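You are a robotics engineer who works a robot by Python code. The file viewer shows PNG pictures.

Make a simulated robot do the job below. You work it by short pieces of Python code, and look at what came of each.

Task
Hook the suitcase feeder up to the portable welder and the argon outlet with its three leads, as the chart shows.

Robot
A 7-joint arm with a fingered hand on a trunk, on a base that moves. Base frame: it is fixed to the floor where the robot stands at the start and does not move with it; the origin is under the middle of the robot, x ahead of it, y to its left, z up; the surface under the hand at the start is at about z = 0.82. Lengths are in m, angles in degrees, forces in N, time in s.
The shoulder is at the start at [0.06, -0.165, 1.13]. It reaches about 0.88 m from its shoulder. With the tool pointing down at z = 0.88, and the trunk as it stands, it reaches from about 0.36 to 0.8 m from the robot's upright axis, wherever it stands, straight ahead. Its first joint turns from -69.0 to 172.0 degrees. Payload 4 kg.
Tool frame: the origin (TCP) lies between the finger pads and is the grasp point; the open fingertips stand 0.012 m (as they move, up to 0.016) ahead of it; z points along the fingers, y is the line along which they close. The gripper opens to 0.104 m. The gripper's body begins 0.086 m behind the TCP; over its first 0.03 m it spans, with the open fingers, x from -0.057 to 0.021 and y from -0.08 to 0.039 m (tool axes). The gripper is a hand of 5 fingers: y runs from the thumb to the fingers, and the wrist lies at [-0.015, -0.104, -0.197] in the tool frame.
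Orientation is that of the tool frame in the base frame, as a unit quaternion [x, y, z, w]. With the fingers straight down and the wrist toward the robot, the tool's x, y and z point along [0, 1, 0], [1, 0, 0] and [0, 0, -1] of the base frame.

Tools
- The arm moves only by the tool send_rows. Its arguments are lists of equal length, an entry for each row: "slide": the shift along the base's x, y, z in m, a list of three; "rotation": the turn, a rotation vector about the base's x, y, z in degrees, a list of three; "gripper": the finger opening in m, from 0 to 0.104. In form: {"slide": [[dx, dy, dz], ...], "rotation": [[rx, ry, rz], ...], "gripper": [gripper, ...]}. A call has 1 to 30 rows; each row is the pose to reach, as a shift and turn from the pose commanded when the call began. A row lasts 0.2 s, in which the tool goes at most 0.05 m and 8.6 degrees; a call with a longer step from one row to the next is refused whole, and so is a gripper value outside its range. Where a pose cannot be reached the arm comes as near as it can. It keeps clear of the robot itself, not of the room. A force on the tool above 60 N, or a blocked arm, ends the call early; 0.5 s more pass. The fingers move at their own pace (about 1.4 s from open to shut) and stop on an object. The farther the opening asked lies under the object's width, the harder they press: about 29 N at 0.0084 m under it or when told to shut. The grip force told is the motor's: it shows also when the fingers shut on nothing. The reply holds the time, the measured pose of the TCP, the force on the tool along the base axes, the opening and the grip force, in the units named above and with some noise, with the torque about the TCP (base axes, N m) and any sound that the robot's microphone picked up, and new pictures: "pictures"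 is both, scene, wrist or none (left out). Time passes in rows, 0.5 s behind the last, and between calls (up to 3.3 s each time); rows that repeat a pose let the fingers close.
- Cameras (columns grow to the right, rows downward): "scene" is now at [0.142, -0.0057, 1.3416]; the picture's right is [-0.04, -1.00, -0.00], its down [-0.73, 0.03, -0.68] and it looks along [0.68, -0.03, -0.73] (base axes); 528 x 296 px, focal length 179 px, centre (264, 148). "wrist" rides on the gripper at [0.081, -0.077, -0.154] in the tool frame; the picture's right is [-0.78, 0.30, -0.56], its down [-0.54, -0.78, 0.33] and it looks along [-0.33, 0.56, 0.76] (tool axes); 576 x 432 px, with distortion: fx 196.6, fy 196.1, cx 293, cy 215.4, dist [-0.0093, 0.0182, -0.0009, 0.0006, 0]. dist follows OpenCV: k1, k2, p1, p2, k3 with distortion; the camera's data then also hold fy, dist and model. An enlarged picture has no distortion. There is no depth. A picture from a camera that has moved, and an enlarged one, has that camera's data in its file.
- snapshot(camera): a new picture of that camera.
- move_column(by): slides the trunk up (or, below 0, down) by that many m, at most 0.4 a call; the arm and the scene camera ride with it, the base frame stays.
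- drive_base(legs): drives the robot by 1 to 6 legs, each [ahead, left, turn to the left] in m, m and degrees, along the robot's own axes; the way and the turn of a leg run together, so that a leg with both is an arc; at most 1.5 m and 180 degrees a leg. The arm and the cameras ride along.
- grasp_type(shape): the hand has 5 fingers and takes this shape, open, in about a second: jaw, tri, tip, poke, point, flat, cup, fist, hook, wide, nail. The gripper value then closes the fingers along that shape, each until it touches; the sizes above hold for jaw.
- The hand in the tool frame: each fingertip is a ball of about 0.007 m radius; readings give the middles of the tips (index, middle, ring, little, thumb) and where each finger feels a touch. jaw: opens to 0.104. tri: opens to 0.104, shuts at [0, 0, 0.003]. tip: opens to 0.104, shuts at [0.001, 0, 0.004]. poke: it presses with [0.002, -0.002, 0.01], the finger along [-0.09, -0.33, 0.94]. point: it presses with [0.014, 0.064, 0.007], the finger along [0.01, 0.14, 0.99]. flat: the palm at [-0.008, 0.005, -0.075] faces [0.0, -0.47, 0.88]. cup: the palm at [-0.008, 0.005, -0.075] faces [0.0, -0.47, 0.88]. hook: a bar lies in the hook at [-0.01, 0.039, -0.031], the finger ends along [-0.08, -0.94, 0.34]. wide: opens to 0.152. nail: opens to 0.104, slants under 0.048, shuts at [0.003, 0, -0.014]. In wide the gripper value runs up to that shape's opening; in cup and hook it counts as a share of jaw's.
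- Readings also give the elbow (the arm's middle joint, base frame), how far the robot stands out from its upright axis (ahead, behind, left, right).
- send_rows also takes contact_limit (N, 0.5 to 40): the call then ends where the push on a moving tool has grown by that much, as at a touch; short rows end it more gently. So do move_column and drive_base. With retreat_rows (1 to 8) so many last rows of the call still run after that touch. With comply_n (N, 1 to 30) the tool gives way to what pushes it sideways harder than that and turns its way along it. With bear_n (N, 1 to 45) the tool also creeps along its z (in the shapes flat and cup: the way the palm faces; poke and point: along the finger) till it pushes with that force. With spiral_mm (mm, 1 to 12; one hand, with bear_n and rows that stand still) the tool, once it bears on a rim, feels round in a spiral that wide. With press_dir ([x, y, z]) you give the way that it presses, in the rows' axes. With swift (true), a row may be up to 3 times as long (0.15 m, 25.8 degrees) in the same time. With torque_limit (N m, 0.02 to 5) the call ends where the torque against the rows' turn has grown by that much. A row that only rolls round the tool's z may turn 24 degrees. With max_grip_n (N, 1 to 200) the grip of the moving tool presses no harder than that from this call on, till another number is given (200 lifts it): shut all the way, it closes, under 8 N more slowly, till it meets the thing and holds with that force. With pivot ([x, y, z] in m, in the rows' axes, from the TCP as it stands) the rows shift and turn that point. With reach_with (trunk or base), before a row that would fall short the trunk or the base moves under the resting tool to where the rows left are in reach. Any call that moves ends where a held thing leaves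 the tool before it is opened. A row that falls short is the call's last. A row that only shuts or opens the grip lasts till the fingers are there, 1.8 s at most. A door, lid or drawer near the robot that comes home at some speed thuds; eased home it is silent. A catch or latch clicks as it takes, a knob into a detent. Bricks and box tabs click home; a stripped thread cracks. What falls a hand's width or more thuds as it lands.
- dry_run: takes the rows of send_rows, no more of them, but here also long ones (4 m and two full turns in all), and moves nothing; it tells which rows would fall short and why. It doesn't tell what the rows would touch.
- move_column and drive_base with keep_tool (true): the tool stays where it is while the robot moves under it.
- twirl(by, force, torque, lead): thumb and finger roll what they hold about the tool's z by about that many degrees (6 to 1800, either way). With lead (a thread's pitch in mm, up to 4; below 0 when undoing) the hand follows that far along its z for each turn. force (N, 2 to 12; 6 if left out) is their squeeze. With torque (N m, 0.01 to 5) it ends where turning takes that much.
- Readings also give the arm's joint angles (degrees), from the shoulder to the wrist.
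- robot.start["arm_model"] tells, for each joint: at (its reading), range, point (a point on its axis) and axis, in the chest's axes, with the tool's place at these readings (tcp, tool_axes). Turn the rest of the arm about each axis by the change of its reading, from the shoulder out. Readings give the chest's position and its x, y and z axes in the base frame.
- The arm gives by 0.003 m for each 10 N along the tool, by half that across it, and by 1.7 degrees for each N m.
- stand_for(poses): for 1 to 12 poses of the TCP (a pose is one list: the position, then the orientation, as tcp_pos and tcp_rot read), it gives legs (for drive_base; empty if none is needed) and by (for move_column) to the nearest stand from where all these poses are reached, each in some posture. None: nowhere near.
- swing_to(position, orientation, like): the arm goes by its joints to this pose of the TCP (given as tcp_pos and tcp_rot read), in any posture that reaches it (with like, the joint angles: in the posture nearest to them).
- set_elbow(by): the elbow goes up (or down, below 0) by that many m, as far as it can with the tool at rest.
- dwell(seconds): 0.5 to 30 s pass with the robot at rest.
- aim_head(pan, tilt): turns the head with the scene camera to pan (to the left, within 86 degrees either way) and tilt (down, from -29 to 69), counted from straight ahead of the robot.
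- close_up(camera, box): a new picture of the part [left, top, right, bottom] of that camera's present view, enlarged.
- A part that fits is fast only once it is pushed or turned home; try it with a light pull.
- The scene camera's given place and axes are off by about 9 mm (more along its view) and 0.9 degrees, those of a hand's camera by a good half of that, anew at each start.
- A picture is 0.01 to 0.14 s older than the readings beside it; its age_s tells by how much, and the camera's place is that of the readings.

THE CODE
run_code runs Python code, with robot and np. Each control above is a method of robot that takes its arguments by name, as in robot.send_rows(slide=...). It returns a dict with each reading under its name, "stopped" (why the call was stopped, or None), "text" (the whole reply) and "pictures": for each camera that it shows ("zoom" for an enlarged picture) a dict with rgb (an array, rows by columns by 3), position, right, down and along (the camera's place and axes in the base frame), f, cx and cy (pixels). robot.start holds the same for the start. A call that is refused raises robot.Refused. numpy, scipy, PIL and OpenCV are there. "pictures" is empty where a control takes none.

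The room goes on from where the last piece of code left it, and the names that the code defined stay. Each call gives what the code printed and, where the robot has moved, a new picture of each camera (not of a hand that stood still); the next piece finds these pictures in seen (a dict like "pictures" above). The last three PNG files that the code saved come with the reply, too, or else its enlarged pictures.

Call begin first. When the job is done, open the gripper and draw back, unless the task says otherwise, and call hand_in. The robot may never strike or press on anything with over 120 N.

Request:
begin()

```text
The code runs in /workdir/runs/start0.
time_s: 0.0
tcp_pos: [0.522, 0.0221, 1.2562]
tcp_rot: [0.707, 0.707, 0.0, -0.001]
wrist_force: [0.4, 0.8, -0.1]
wrist_torque: [0.01, -0.01, 0.02]
width: 0.1034
grasp_force: 0.2
shape: jaw
fingertips: [[0.006, 0.0581, 0.0033], [-0.0108, 0.0587, 0.003], [-0.0281, 0.0592, -0.0003], [-0.0428, 0.057, -0.0191], [-0.0002, -0.0595, 0.0029]]
joint angles: [119.8, 19.6, -71.6, 85.8, -98.3, 105.3, -116.0]
elbow: [0.3388, -0.2586, 1.2995]
trunk travel left (down, up): [-0.625, 0.285]
robot x, y, heading: [-0.0023, -0.0031, 0.1]
stands out: [0.598, 0.24, 0.24, 0.337]
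chest position: [0.0034, -0.0008, 1.1302]
chest axes: [[1.0, 0.0, -0.0027], [0.0, 1.0, 0.0015], [0.0027, -0.0015, 1.0]]
head pan, tilt: [-2.4, 47.0]
at 0 s; pictures: scene, wrist
```

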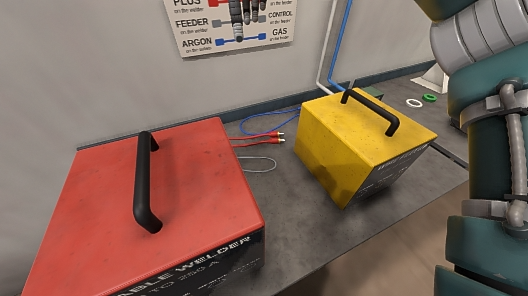

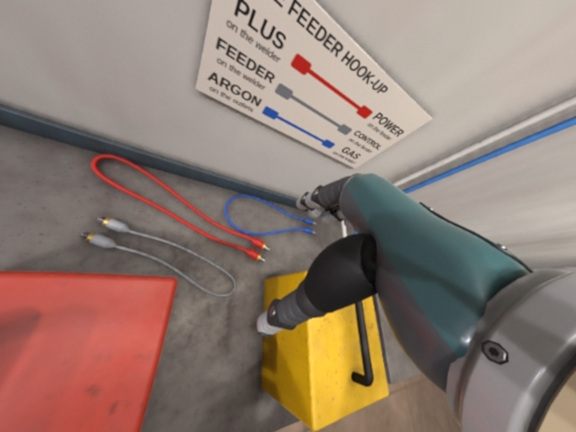

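```python
import json
for k,v in robot.start.items():
    if k not in('pictures',): print(k, v)
for c,p in robot.start['pictures'].items():
    print(c,{k:v for k,v in p.items() if k!='rgb'})
r=robot.close_up(camera='wrist',box=[170,0,450,200])
print(r['text'])
r=robot.close_up(camera='scene',box=[200,80,464,228])
```

```text
stopped None
text time_s: 0.0
tcp_pos: [0.522, 0.0221, 1.2562]
tcp_rot: [0.707, 0.707, 0.0, -0.001]
wrist_force: [0.4, 0.8, -0.1]
wrist_torque: [0.01, -0.01, 0.02]
width: 0.1034
grasp_force: 0.2
shape: jaw
fingertips: [[0.006, 0.0581, 0.0033], [-0.0108, 0.0587, 0.003], [-0.0281, 0.0592, -0.0003], [-0.0428, 0.057, -0.0191], [-0.0002, -0.0595, 0.0029]]
joint angles: [119.8, 19.6, -71.6, 85.8, -98.3, 105.3, -116.0]
elbow: [0.3388, -0.2586, 1.2995]
trunk travel left (down, up): [-0.625, 0.285]
robot x, y, heading: [-0.0023, -0.0031, 0.1]
stands out: [0.598, 0.24, 0.24, 0.337]
chest position: [0.0034, -0.0008, 1.1302]
chest axes: [[1.0, 0.0, -0.0027], [0.0, 1.0, 0.0015], [0.0027, -0.0015, 1.0]]
head pan, tilt: [-2.4, 47.0]
time_s 0.0
tcp_pos [0.522, 0.0221, 1.2562]
tcp_rot [0.707, 0.707, 0.0, -0.001]
wrist_force [0.4, 0.8, -0.1]
wrist_torque [0.01, -0.01, 0.02]
width 0.1034
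grasp_force 0.2
shape jaw
fingertips [[0.006, 0.0581, 0.0033], [-0.0108, 0.0587, 0.003], [-0.0281, 0.0592, -0.0003], [-0.0428, 0.057, -0.0191], [-0.0002, -0.0595, 0.0029]]
joint angles [119.8, 19.6, -71.6, 85.8, -98.3, 105.3, -116.0]
elbow [0.3388, -0.2586, 1.2995]
trunk travel left (down, up) [-0.625, 0.285]
robot x, y, heading [-0.0023, -0.0031, 0.1]
stands out [0.598, 0.24, 0.24, 0.337]
chest position [0.0034, -0.0008, 1.1302]
chest axes [[1.0, 0.0, -0.0027], [0.0, 1.0, 0.0015], [0.0027, -0.0015, 1.0]]
head pan, tilt [-2.4, 47.0]
arm_model {'at': [119.82, 19.61, -71.59, 85.82, -98.29, 105.31, -116.04], 'range': [[-66.0, 170.0], [-23.0, 147.0], [-147.0, 147.0], [2.0, 144.0], [-164.0, 164.0], [-115.0, 115.0], [-172.0, 172.0]], 'point': [[0.057, -0.0933, 0.0002], [0.057, -0.1633, 0.0003], [0.1402, -0.1975, 0.0484], [0.3368, -0.2593, 0.1691], [0.371, -0.1784, 0.2254], [0.4096, 0.0104, 0.3265], [0.4429, 0.0103, 0.2828]], 'axis': [[0.0, -1.0, 0.0015], [0.4996, -0.0013, -0.8663], [0.816, -0.3349, 0.4711], [-0.5658, -0.2964, 0.7694], [0.1773, 0.8676, 0.4646], [-0.7153, 0.4378, -0.5447], [0.6052, -0.0017, -0.7961]], 'slides': [False, False, False, False, False, False, False], 'tcp': [0.5149, 0.0249, 0.1297], 'tool_axes': [[0.0, 1.0, -0.0021], [1.0, 0.0, 0.0043], [0.0043, -0.0021, -1.0]]}
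scene {'position': array([ 0.142 , -0.0057,  1.3416]), 'right': array([-0.0425, -0.9991, -0.0014]), 'down': array([-0.7323,  0.0321, -0.6802]), 'along': array([ 0.6797, -0.0279, -0.733 ]), 'f': 178.8, 'cx': 264.0, 'cy': 148.0, 'age_s': 0.115}
wrist {'position': array([0.445 , 0.1021, 1.4115]), 'right': array([ 0.2966, -0.7771,  0.555 ]), 'down': array([-0.7772, -0.5342, -0.3325]), 'along': array([ 0.5549, -0.3327, -0.7625]), 'f': 196.6, 'cx': 293.0, 'cy': 215.4, 'fy': 196.1, 'dist': array([-0.0093,  0.0182, -0.0009,  0.0006,  0.    ]), 'model': 'radial', 'age_s': 0.112}
2.06 times; it has an f, cx and cy of its own
at 0 s; pictures: 002_zoom.png, 003_zoom.png
```

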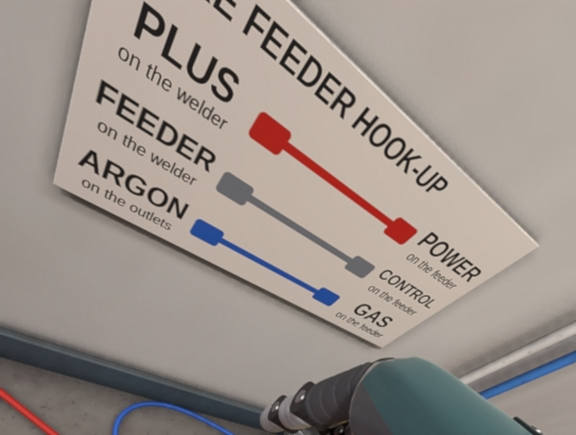

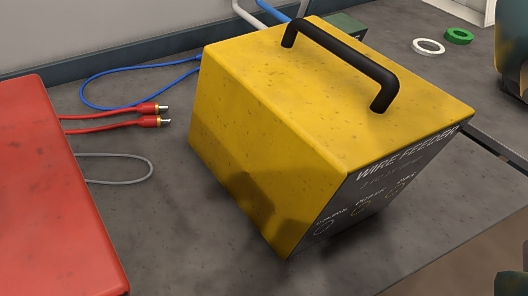

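```python
from PIL import Image
import cv2
from scipy.spatial.transform import Rotation as Rot
def save(p,name,scale=1):
    im=Image.fromarray(np.asarray(p['rgb']).astype(np.uint8))
    if scale!=1: im=im.resize((int(im.width*scale),int(im.height*scale)),Image.LANCZOS)
    im.save(name)
views={}
ims=[]
for i,(pan,tilt) in enumerate([(-50,35),(0,15),(50,35)]):
    r=robot.aim_head(pan=pan,tilt=tilt)
    views['h%d'%i]=r['pictures']['scene']
    save(r['pictures']['scene'],'h%d.png'%i,2)
print(r['text'])
```

```text
time_s: 4.7
tcp_pos: [0.5219, 0.0218, 1.2563]
tcp_rot: [0.707, 0.707, 0.0, -0.001]
wrist_force: [-0.4, 0.2, 0.5]
wrist_torque: [0.01, 0.01, 0.02]
width: 0.1034
grasp_force: 0.0
shape: jaw
fingertips: [[0.006, 0.0581, 0.0033], [-0.0108, 0.0587, 0.003], [-0.0281, 0.0592, -0.0003], [-0.0428, 0.057, -0.0191], [-0.0002, -0.0595, 0.0029]]
joint angles: [119.8, 19.7, -71.6, 85.8, -98.2, 105.3, -116.1]
elbow: [0.3388, -0.2586, 1.2995]
trunk travel left (down, up): [-0.625, 0.285]
robot x, y, heading: [-0.0023, -0.0031, 0.1]
stands out: [0.598, 0.24, 0.24, 0.338]
chest position: [0.0034, -0.0007, 1.1302]
chest axes: [[1.0, 0.0, -0.0027], [0.0, 1.0, 0.0015], [0.0027, -0.0015, 1.0]]
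head pan, tilt: [49.9, 35.1]
at 5 s; pictures: scene, wrist, h0.png, h1.png, h2.png
```

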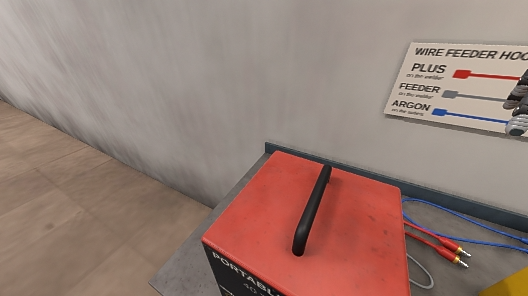

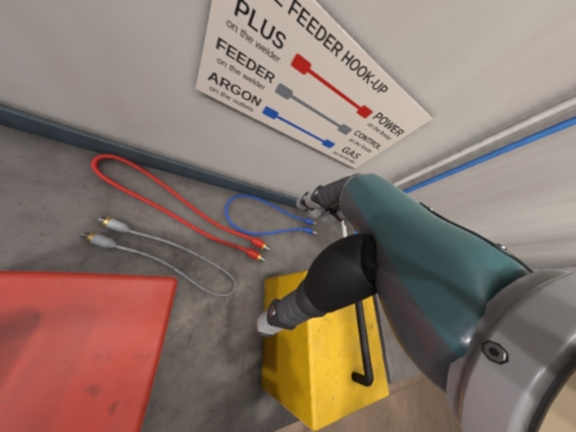

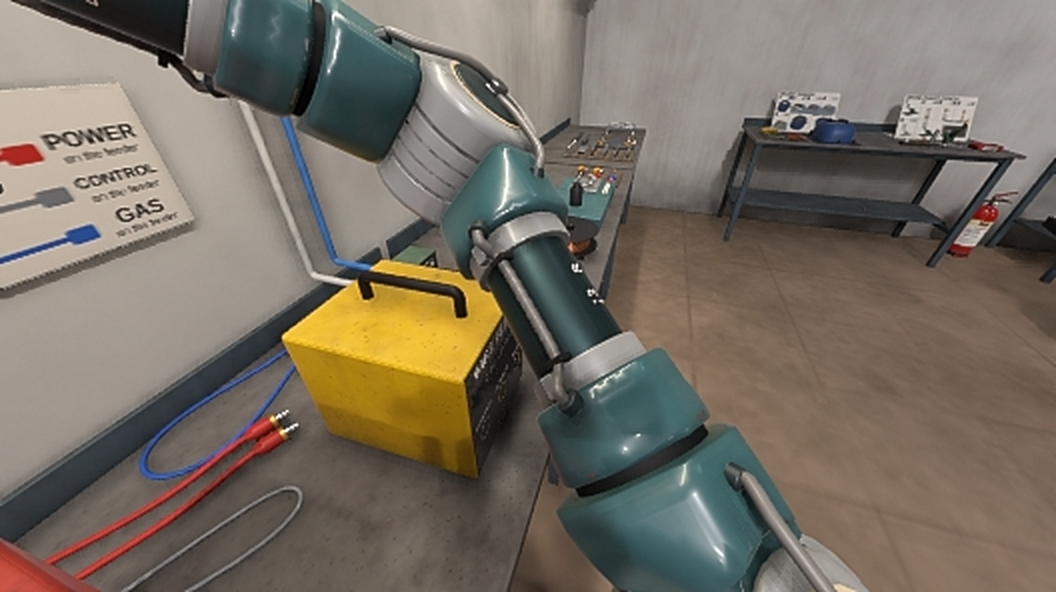

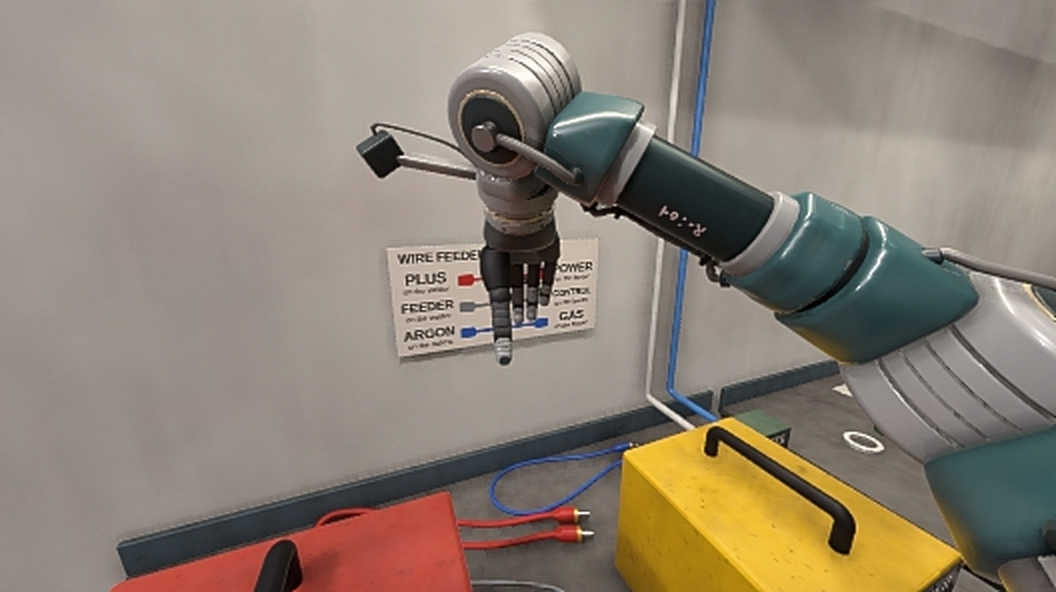

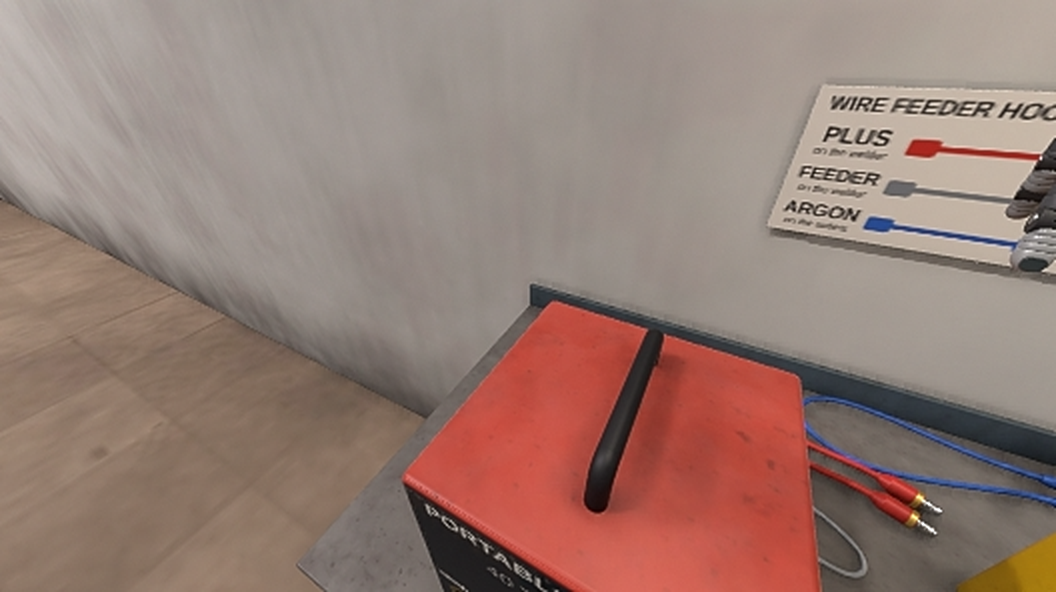

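```python
def ray(p,u,v):
    f=p['f']; fy=p.get('fy',f)
    if 'dist' in p and p['dist'] is not None:
        K=np.array([[f,0,p['cx']],[0,fy,p['cy']],[0,0,1.]])
        x,y=cv2.undistortPoints(np.array([[[u,v]]],float),K,np.array(p['dist'],float))[0,0]
    else:
        x=(u-p['cx'])/f; y=(v-p['cy'])/fy
    d=np.array(p['right'])*x+np.array(p['down'])*y+np.array(p['along'])
    return np.array(p['position'],float), d/np.linalg.norm(d)
def onz(p,u,v,z=0.82):
    o,d=ray(p,u,v); return o+d*(z-o[2])/d[2]
def proj(p,P):
    P=np.atleast_2d(P)-np.array(p['position'])
    c=np.stack([P@np.array(p['right']),P@np.array(p['down']),P@np.array(p['along'])],1)
    f=p['f']; fy=p.get('fy',f)
    if 'dist' in p and p['dist'] is not None:
        K=np.array([[f,0,p['cx']],[0,fy,p['cy']],[0,0,1.]])
        return cv2.projectPoints(c,np.zeros(3),np.zeros(3),K,np.array(p['dist'],float))[0][:,0].squeeze()
    return np.stack([c[:,0]/c[:,2]*f+p['cx'],c[:,1]/c[:,2]*fy+p['cy']],1).squeeze()
def tri(obs):
    A=np.zeros((3,3)); b=np.zeros(3); L=[]
    for p,u,v in obs:
        o,d=ray(p,u,v); M=np.eye(3)-np.outer(d,d); A+=M; b+=M@o; L.append((o,M))
    X=np.linalg.solve(A,b)
    return X,[round(float(np.linalg.norm(M@(X-o))),4) for o,M in L]
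np.set_printoptions(precision=4,suppress=True)
s0=robot.start['pictures']['scene']; w0=robot.start['pictures']['wrist']
print('front edge',onz(s0,270,291),onz(s0,468,181), onz(views['h2'],149,283))
print('back edge',onz(s0,222,123),onz(s0,400,78),onz(views['h2'],266,152))
print('feeder bottom',onz(s0,343,209),onz(s0,294,151))
print('feeder top corners',tri([(s0,373,167),(w0,313,430)]),tri([(s0,302,103),(w0,307,272)]),tri([(s0,437,135),(w0,389,395)]))
print('welder top',tri([(s0,219,117),(w0,177,278)]))
print('red plugs',onz(s0,283,134,.83),onz(w0,268,248,.83),onz(w0,264,261,.83))
print('grey plugs',onz(w0,98,218,.83),onz(w0,82,235,.83))
print('blue plugs',onz(w0,316,223,.83),onz(w0,316,233,.83))
```

```text
front edge [ 0.1798 -0.0203  0.82  ] [ 0.4428 -0.7103  0.82  ] [0.0044 0.396  0.82  ]
back edge [0.79   0.1598 0.82  ] [ 1.1836 -0.8982  0.82  ] [0.5963 0.6294 0.82  ]
feeder bottom [ 0.364  -0.2533  0.82  ] [ 0.6045 -0.1423  0.82  ]
feeder top corners (array([ 0.3561, -0.241 ,  1.0416]), [0.0004, 0.0004]) (array([ 0.6036, -0.1414,  1.0397]), [0.0023, 0.0023]) (array([ 0.4415, -0.4386,  1.0474]), [0.0027, 0.0027])
welder top (array([0.4814, 0.0875, 1.0856]), [0.0026, 0.0026])
red plugs [ 0.6932 -0.1085  0.83  ] [ 0.6988 -0.1091  0.83  ] [ 0.6532 -0.1138  0.83  ]
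grey plugs [0.5564 0.2905 0.83  ] [0.5132 0.2864 0.83  ]
blue plugs [ 0.9029 -0.2616  0.83  ] [ 0.8605 -0.2749  0.83  ]
at 5 s; pictures: none, as the robot has not moved
```

```python
robot.aim_head(pan=0,tilt=35)
r=robot.drive_base(legs=[[-0.35,-0.13,0],[0,0,21.5]])
print(r['text'])
save(r['pictures']['scene'],'a.png',2)
```

```text
time_s: 10.2
tcp_pos: [0.1263, 0.0817, 1.2567]
tcp_rot: [0.562, 0.827, 0.0, -0.001]
wrist_force: [0.3, -0.8, -0.6]
wrist_torque: [0.04, -0.01, -0.01]
width: 0.1034
grasp_force: 0.1
shape: jaw
fingertips: [[0.006, 0.0581, 0.0033], [-0.0108, 0.0587, 0.003], [-0.0281, 0.0592, -0.0003], [-0.0428, 0.057, -0.0191], [-0.0002, -0.0595, 0.0029]]
joint angles: [119.8, 19.6, -71.6, 85.8, -98.2, 105.3, -116.1]
elbow: [0.0604, -0.2465, 1.2986]
trunk travel left (down, up): [-0.625, 0.285]
robot x, y, heading: [-0.3484, -0.1262, 21.7]
stands out: [0.598, 0.24, 0.24, 0.337]
chest position: [-0.3468, -0.1308, 1.1309]
chest axes: [[0.9297, 0.3683, -0.0027], [-0.3683, 0.9297, 0.0014], [0.0031, -0.0003, 1.0]]
head pan, tilt: [0.1, 35.1]
at 10 s; pictures: scene, wrist, a.png
```

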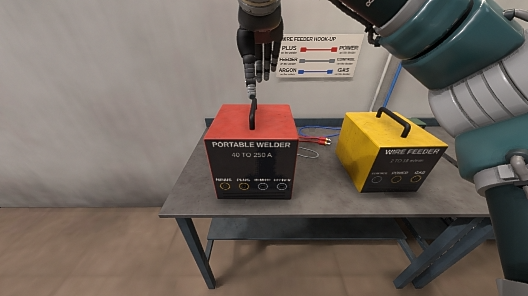

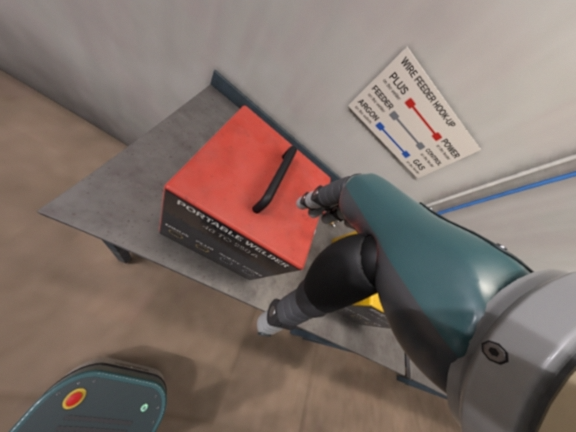

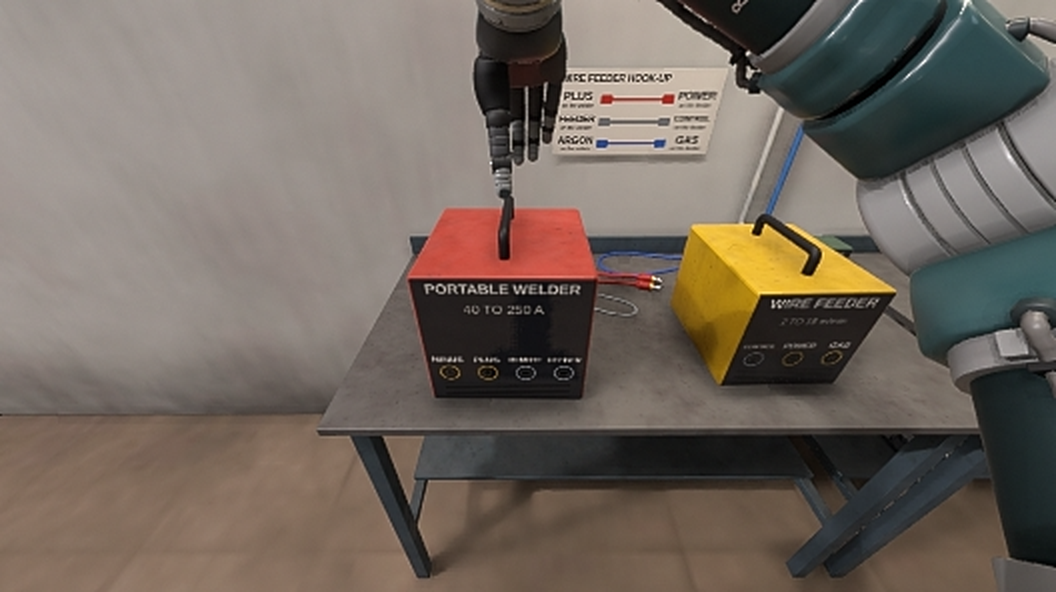

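```python
views['b0']=seen['scene']; views['bw0']=seen['wrist']
z1=robot.close_up(camera='scene',box=[200,140,310,205])['pictures']['zoom']
z2=robot.close_up(camera='scene',box=[345,140,455,205])['pictures']['zoom']
z3=robot.close_up(camera='scene',box=[270,28,375,86])['pictures']['zoom']
views['z1']=z1;views['z2']=z2
save(z1,'a.png',2);save(z2,'b.png',2);save(z3,'c.png',2)
print(z1['rgb'].shape)
```

```text
(296, 528, 3)
at 10 s; pictures: a.png, b.png, c.png
```

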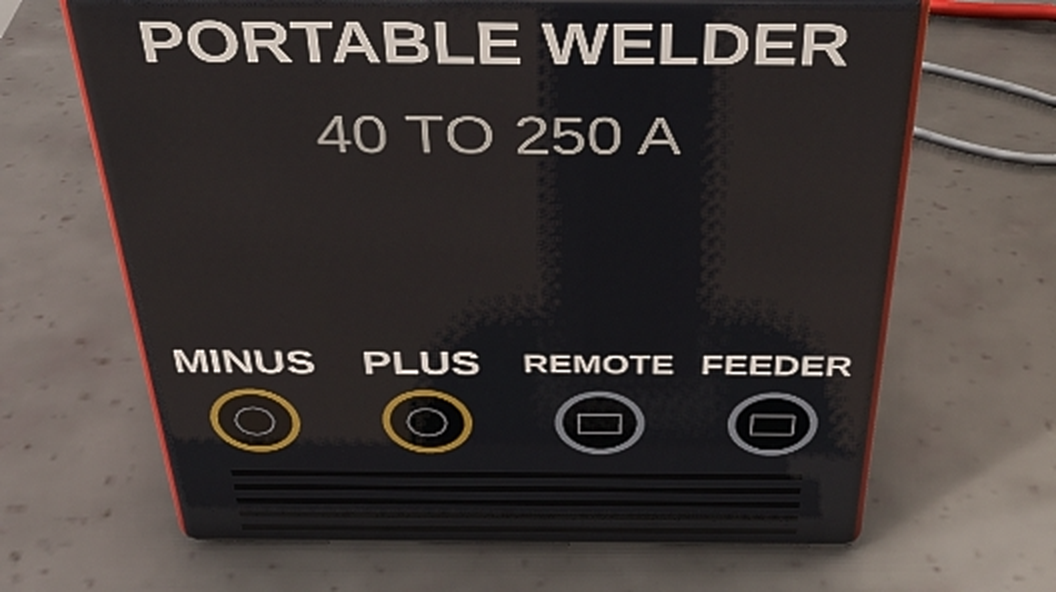

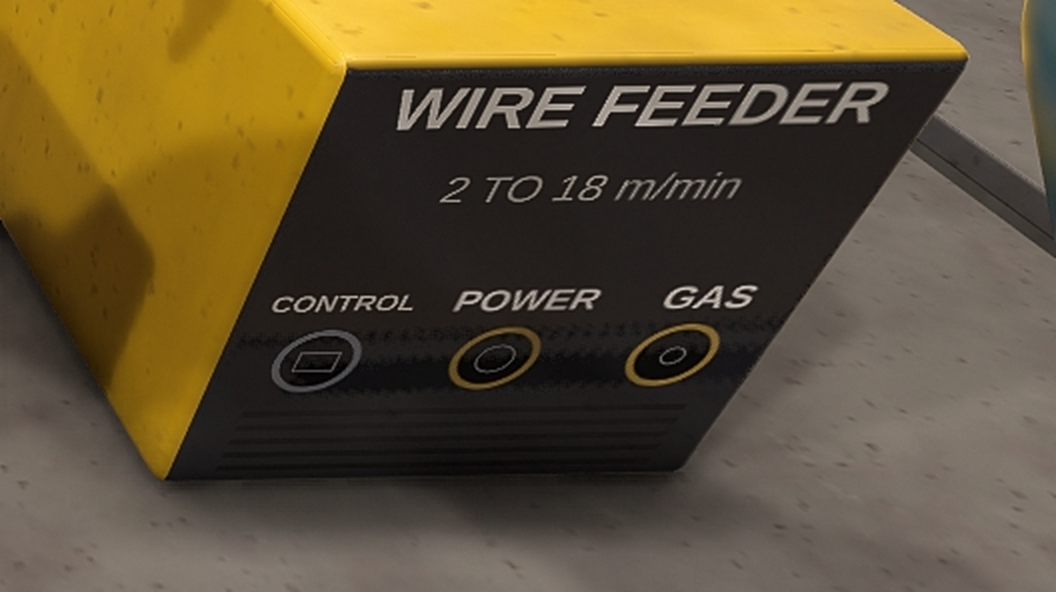

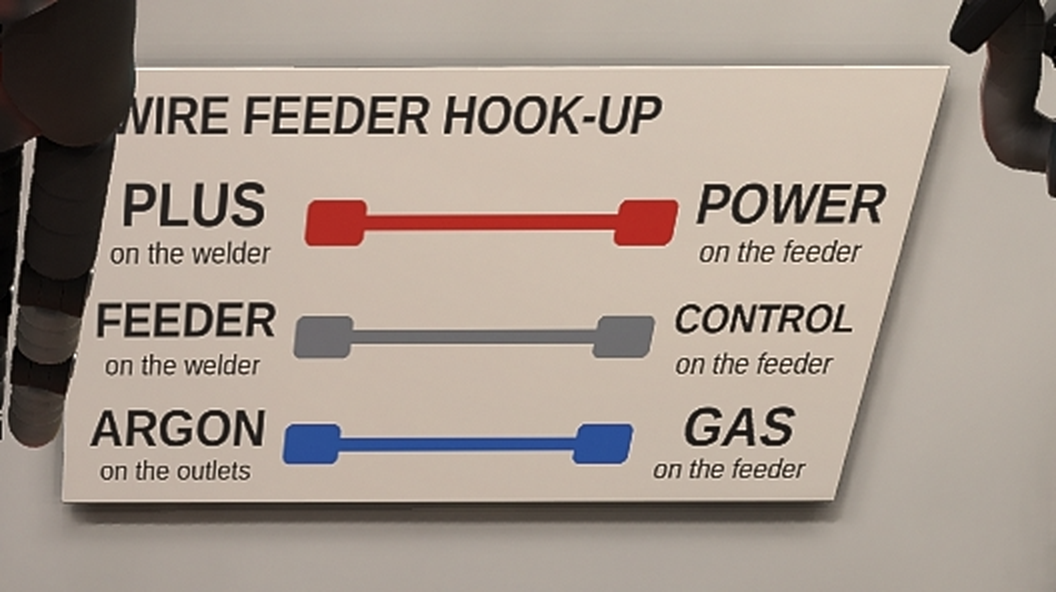

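```python
r=robot.drive_base(legs=[[0,-0.85,0]])
print(r['text'])
views['b1']=r['pictures']['scene']
save(r['pictures']['scene'],'a.png',2)
```

```text
time_s: 15.4
tcp_pos: [0.4421, -0.7096, 1.2561]
tcp_rot: [0.561, 0.828, 0.001, -0.001]
wrist_force: [0.1, -0.4, 1.0]
wrist_torque: [0.0, 0.01, 0.02]
width: 0.1034
grasp_force: 0.1
shape: jaw
fingertips: [[0.006, 0.0581, 0.0033], [-0.0108, 0.0587, 0.003], [-0.0281, 0.0592, -0.0003], [-0.0428, 0.057, -0.0191], [-0.0002, -0.0595, 0.0029]]
joint angles: [119.8, 19.5, -71.6, 85.7, -98.3, 105.3, -116.0]
elbow: [0.3801, -1.0383, 1.2985]
trunk travel left (down, up): [-0.625, 0.285]
robot x, y, heading: [-0.0355, -0.9231, 22.0]
stands out: [0.598, 0.24, 0.24, 0.338]
chest position: [-0.032, -0.9247, 1.1296]
chest axes: [[0.9285, 0.3713, -0.0027], [-0.3713, 0.9285, 0.0026], [0.0034, -0.0014, 1.0]]
head pan, tilt: [0.1, 35.1]
at 15 s; pictures: scene, wrist, a.png
```

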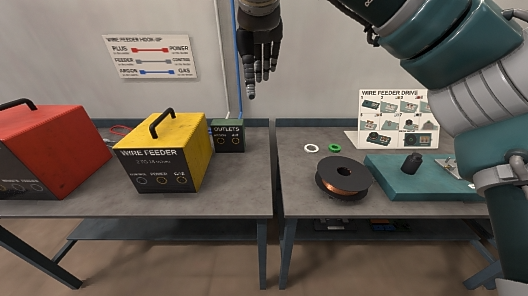

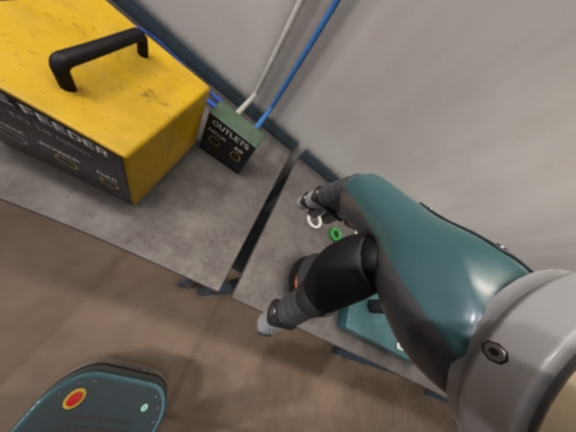

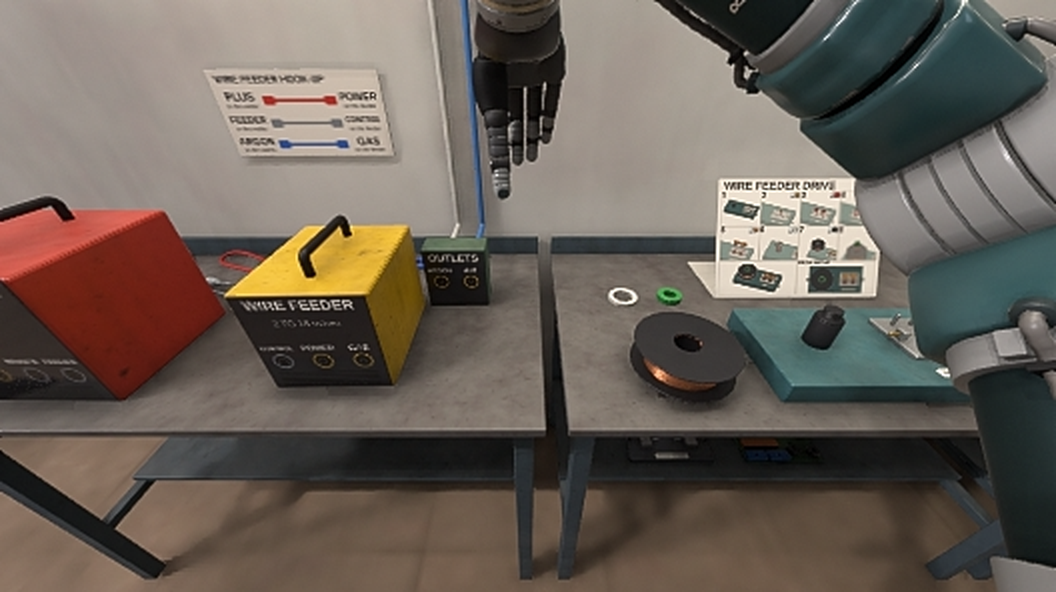

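```python
views['bw1']=seen['wrist']
z3=robot.close_up(camera='scene',box=[185,110,273,160])['pictures']['zoom']
z4=robot.close_up(camera='scene',box=[105,140,215,202])['pictures']['zoom']
z5=robot.close_up(camera='wrist',box=[180,85,290,180])['pictures']['zoom']
views['z3']=z3;views['z4']=z4;views['z5']=z5
save(z3,'a.png',2);save(z4,'b.png',2);save(z5,'c.png',2)
```

```text
at 15 s; pictures: a.png, b.png, c.png
```

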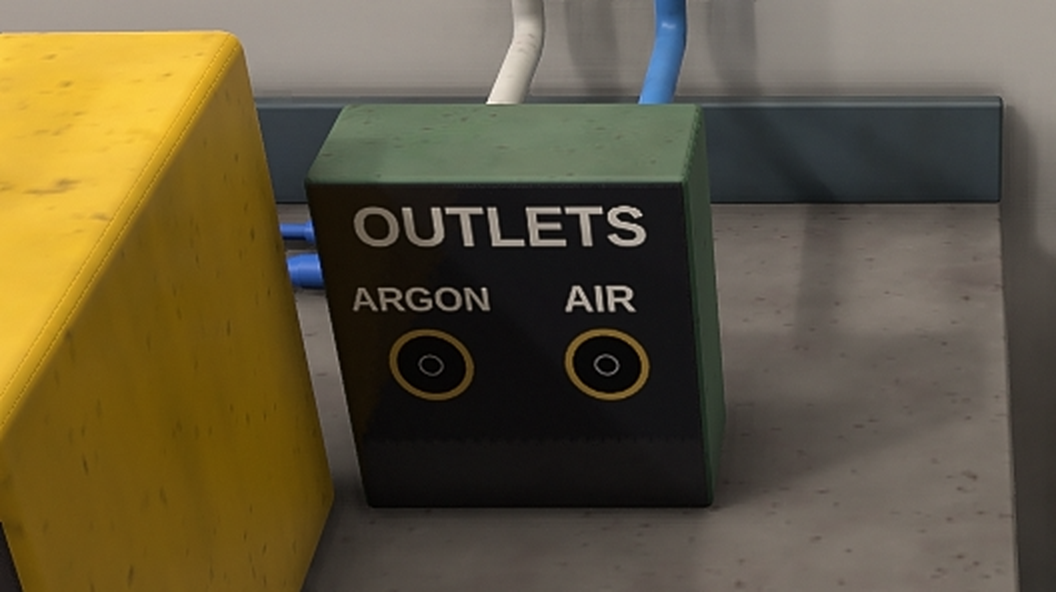

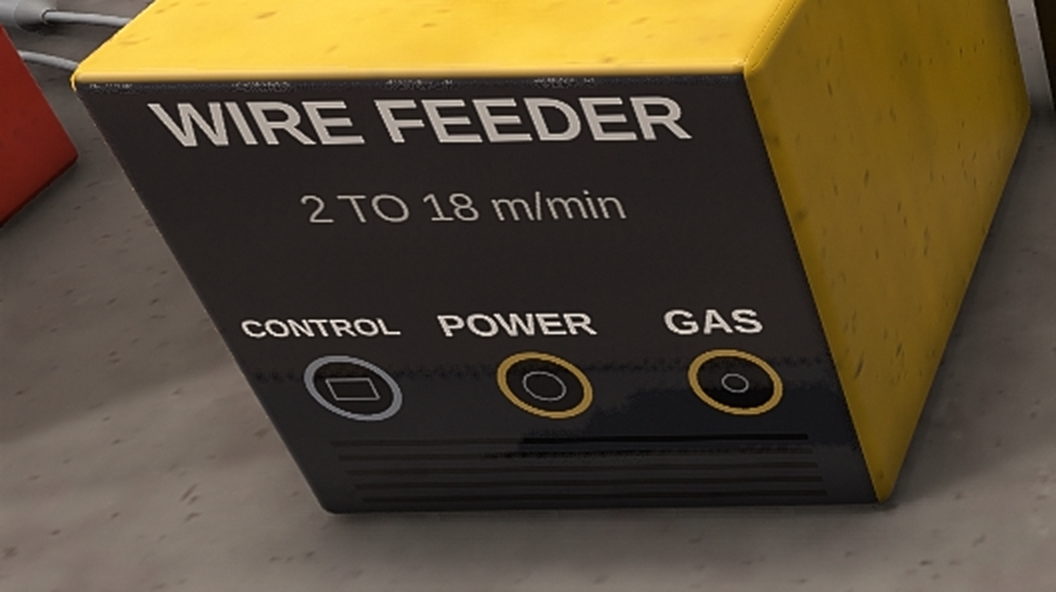

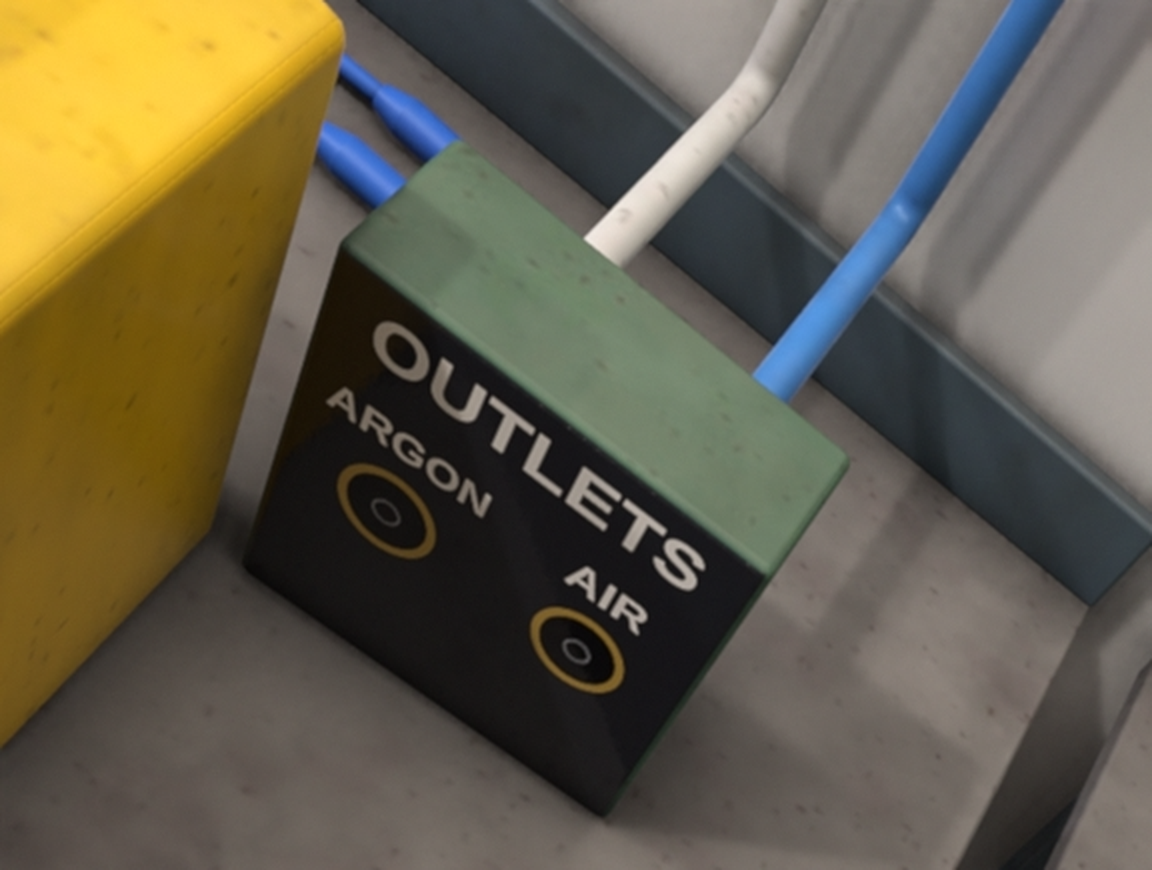

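```python
TH=21.6
RB=Rot.from_euler('z',TH,degrees=True); MB=RB.as_matrix()
def toB(v): return np.asarray(v,float)@MB
def toW(v): return np.asarray(v,float)@MB.T
def T(obs):
    X,e=tri(obs); return toB(X),e
z2,z1=views['z2'],views['z1']
print('CONTROL',T([(z2,158,181),(z4,176,194)]))
print('POWER',T([(z2,247,179),(z4,272,193)]))
print('GAS',T([(z2,336,177.5),(z4,367.5,191.5)]))
print('feeder top L',T([(z2,173,33),(z4,38,40)]),'R',T([(z2,484,29),(z4,373,37)]))
print('feeder bot L',T([(z2,83,240),(z4,165,257)]),'R',T([(z2,341,236),(z4,441,251)]))
print('ARGON',T([(z3,215.5,182.5),(z5,193,256)]),'AIR',T([(z3,303,182.5),(z5,288,325.5)]))
print('outlet top',T([(z3,153,91),(z5,171,123)]),T([(z3,343,91),(z5,384,287)]),T([(z3,350,53),(z5,425,231)]))
print('outlet bot',T([(z3,184,253),(z5,122,283)]),T([(z3,356,253),(z5,303,408)]))
b0,b1=views['b0'],views['b1']
print('front edge',toB(onz(b0,159,215)),toB(onz(b0,400,215)),toB(onz(b1,100,215)),toB(onz(b1,272,215)))
print('back edge',toB(onz(b0,206,127)),toB(onz(b1,268,127)))
print('welder bottom',toB(onz(z1,94,270)),toB(onz(z1,429,271)))
print('welder top',T([(s0,219,117),(w0,177,278)]),T([(s0,264,225),(b0,298,139)]), T([(views['h2'],201,240),(b0,204,139)]))
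print('feeder back',T([(s0,302,103),(w0,307,272)]))
for n,uv in dict(r1=(268,248),r2=(264,261),g1=(98,218),g2=(82,235),b1=(316,223),b2=(316,233),rloop=(95,160),gloop=(237,287),bloop=(224,210)).items(): print(n,toB(onz(w0,*uv,.83)))
```

```text
CONTROL (array([ 0.2406, -0.4004,  0.892 ]), [0.0014, 0.0014])
POWER (array([ 0.2427, -0.4725,  0.8916]), [0.0017, 0.0017])
GAS (array([ 0.2446, -0.5447,  0.8915]), [0.0017, 0.0017])
feeder top L (array([ 0.2444, -0.3616,  1.0329]), [0.0014, 0.0014]) R (array([ 0.2502, -0.5839,  1.0319]), [0.0017, 0.0017])
feeder bot L (array([ 0.2409, -0.3631,  0.8209]), [0.002, 0.002]) R (array([ 0.2467, -0.5848,  0.8208]), [0.0011, 0.0011])
ARGON (array([ 0.5249, -0.6287,  0.8784]), [0.0001, 0.0001]) AIR (array([ 0.5232, -0.7032,  0.8797]), [0.0006, 0.0006])
outlet top (array([ 0.5283, -0.5897,  0.9627]), [0.0006, 0.0006]) (array([ 0.5288, -0.7419,  0.9628]), [0.0004, 0.0004]) (array([ 0.5954, -0.7421,  0.964 ]), [0.0016, 0.0016])
outlet bot (array([ 0.5272, -0.59  ,  0.8029]), [0.0002, 0.0002]) (array([ 0.5274, -0.7427,  0.8033]), [0.0012, 0.0012])
front edge [0.1462 0.3677 0.82  ] [ 0.1468 -0.4578  0.82  ] [ 0.1464 -0.2815  0.82  ] [ 0.1482 -0.8724  0.82  ]
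back edge [0.7733 0.3737 0.82  ] [ 0.7748 -0.8671  0.82  ]
welder bottom [0.2127 0.1806 0.82  ] [ 0.2118 -0.0937  0.82  ]
welder top (array([ 0.4798, -0.0958,  1.0856]), [0.0026, 0.0026]) (array([ 0.2135, -0.0924,  1.0853]), [0.002, 0.002]) (array([0.2172, 0.1816, 1.0832]), [0.0001, 0.0001])
feeder back (array([ 0.5091, -0.3537,  1.0397]), [0.0023, 0.0023])
r1 [ 0.6096 -0.3587  0.83  ]
r2 [ 0.5654 -0.3463  0.83  ]
g1 [0.6242 0.0653 0.83  ]
g2 [0.5826 0.0774 0.83  ]
b1 [ 0.7432 -0.5756  0.83  ]
b2 [ 0.6989 -0.5724  0.83  ]
rloop [0.765  0.1092 0.83  ]
gloop [ 0.4847 -0.2658  0.83  ]
bloop [ 0.7103 -0.201   0.83  ]
at 15 s; pictures: none, as the robot has not moved
```

```python
S={}
def upd(r):
    S.update({k:v for k,v in r.items() if k!='pictures'}); return r
def pose():
    return toB(S['tcp_pos']), RB.inv()*Rot.from_quat(S['tcp_rot'])
def basepose():
    c=toB(S['chest position']); ax=S['chest axes'][0]
    return c[0],c[1],np.degrees(np.arctan2(ax[1],ax[0]))-TH,c[2]
def brief(r=None):
    p,R=pose(); M=R.as_matrix()
    print('t',S['time_s'],'stop',S.get('stopped'),'| p',p,'x',M[:,0].round(3),'y',M[:,1].round(3),'z',M[:,2].round(3))
    print('  F',toB(S['wrist_force']).round(1),'T',toB(S['wrist_torque']).round(2),'w',S['width'],'g',S['grasp_force'],'q',S['joint angles'],'base',np.round(basepose(),3))
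    known=('time_s','tcp_pos','tcp_rot','wrist_force','wrist_torque','width','grasp_force','shape','fingertips','joint angles','elbow','trunk travel','robot x','stands out','chest ','head pan')
    for l in S['text'].split('\n'):
        if not l.startswith(known): print('  >>',l)
def drive_to(X,Y,h=0,**kw):
    x,y,hh,_=basepose(); d=np.array([X-x,Y-y]); a=np.radians(hh)
    dl=[d[0]*np.cos(a)+d[1]*np.sin(a),-d[0]*np.sin(a)+d[1]*np.cos(a)]
    legs=[]
    if np.hypot(*dl)>0.003: legs.append([float(dl[0]),float(dl[1]),0.])
    if abs(h-hh)>0.7: legs.append([0.,0.,float(h-hh)])
    return upd(robot.drive_base(legs=legs,**kw))
AM=robot.start['arm_model']
A_at=np.array(AM['at']);A_pt=np.array(AM['point']);A_ax=np.array(AM['axis']);A_ax/=np.linalg.norm(A_ax,axis=1)[:,None]
A_rng=np.array(AM['range']);A_tcp=np.array(AM['tcp']);A_R=Rot.from_matrix(np.array(AM['tool_axes']).T).as_matrix()
def rodr(a,t):
    K=np.array([[0,-a[2],a[1]],[a[2],0,-a[0]],[-a[1],a[0],0]]); return np.eye(3)+np.sin(t)*K+(1-np.cos(t))*K@K
def fk(q):
    R=np.eye(3);t=np.zeros(3);pts=[];axs=[]
    for i in range(7):
        p=R@A_pt[i]+t; a=R@A_ax[i]; pts.append(p); axs.append(a)
        Q=rodr(a,np.radians(q[i]-A_at[i])); R=Q@R; t=Q@(t-p)+p
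    return R@A_tcp+t,R@A_R,np.array(pts),np.array(axs)
upd(r)
r=upd(robot.move_column(by=0.15))
r=drive_to(-0.37,-0.2); r=drive_to(-0.06,-0.2)
brief()
r=upd(robot.aim_head(pan=0,tilt=50))
save(r['pictures']['scene'],'a.png',2)
```

```text
t 24.7 stop None | p [ 0.4513 -0.1755  1.4083] x [-0.003  1.     0.004] y [1.    0.003 0.002] z [ 0.002  0.004 -1.   ]
  F [ 0.2 -0.2 -0.4] T [ 0.01 -0.01 -0.02] w 0.1034 g 0.1 q [120.0, 19.7, -71.5, 85.9, -98.1, 105.4, -116.0] base [-0.065 -0.2    0.165  1.28 ]
at 26 s; pictures: scene, wrist, a.png
```

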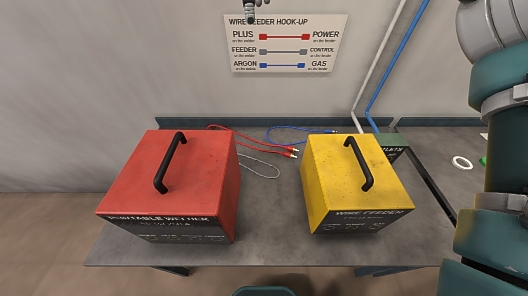

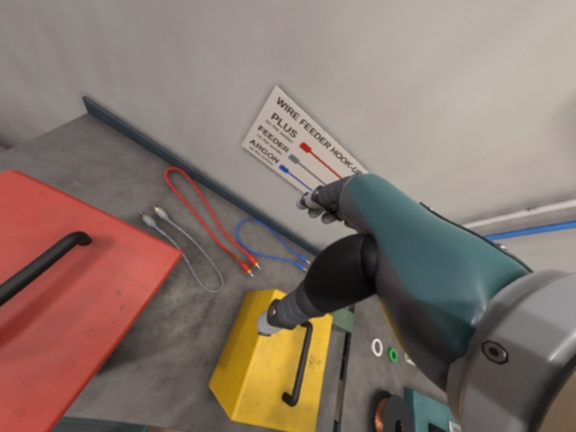

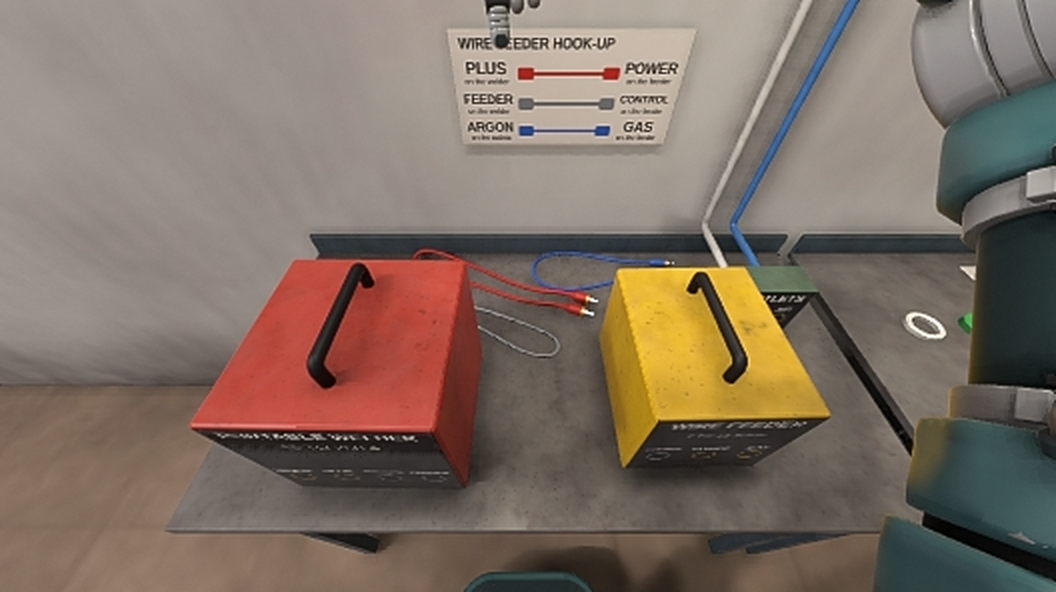

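```python
views['c0']=seen['scene'];views['cw0']=seen['wrist']
def zoom(cam,u,v,w=None):
    if cam=='scene':
        w=w or 88; h=w*296/528; W,H=528,296
    else:
        w=w or 96; h=w*432/576; W,H=576,432
    u=min(max(u,w/2),W-w/2); v=min(max(v,h/2),H-h/2)
    return robot.close_up(camera=cam,box=[float(u-w/2),float(v-h/2),float(u+w/2),float(v+h/2)])['pictures']['zoom']
a=zoom('scene',305,143);b=zoom('wrist',160,222);c=zoom('wrist',270,262)
views['c1'],views['c2'],views['c3']=a,b,c
save(a,'a.png',2);save(b,'b.png',2);save(c,'c.png',2)
```

```text
at 26 s; pictures: a.png, b.png, c.png
```

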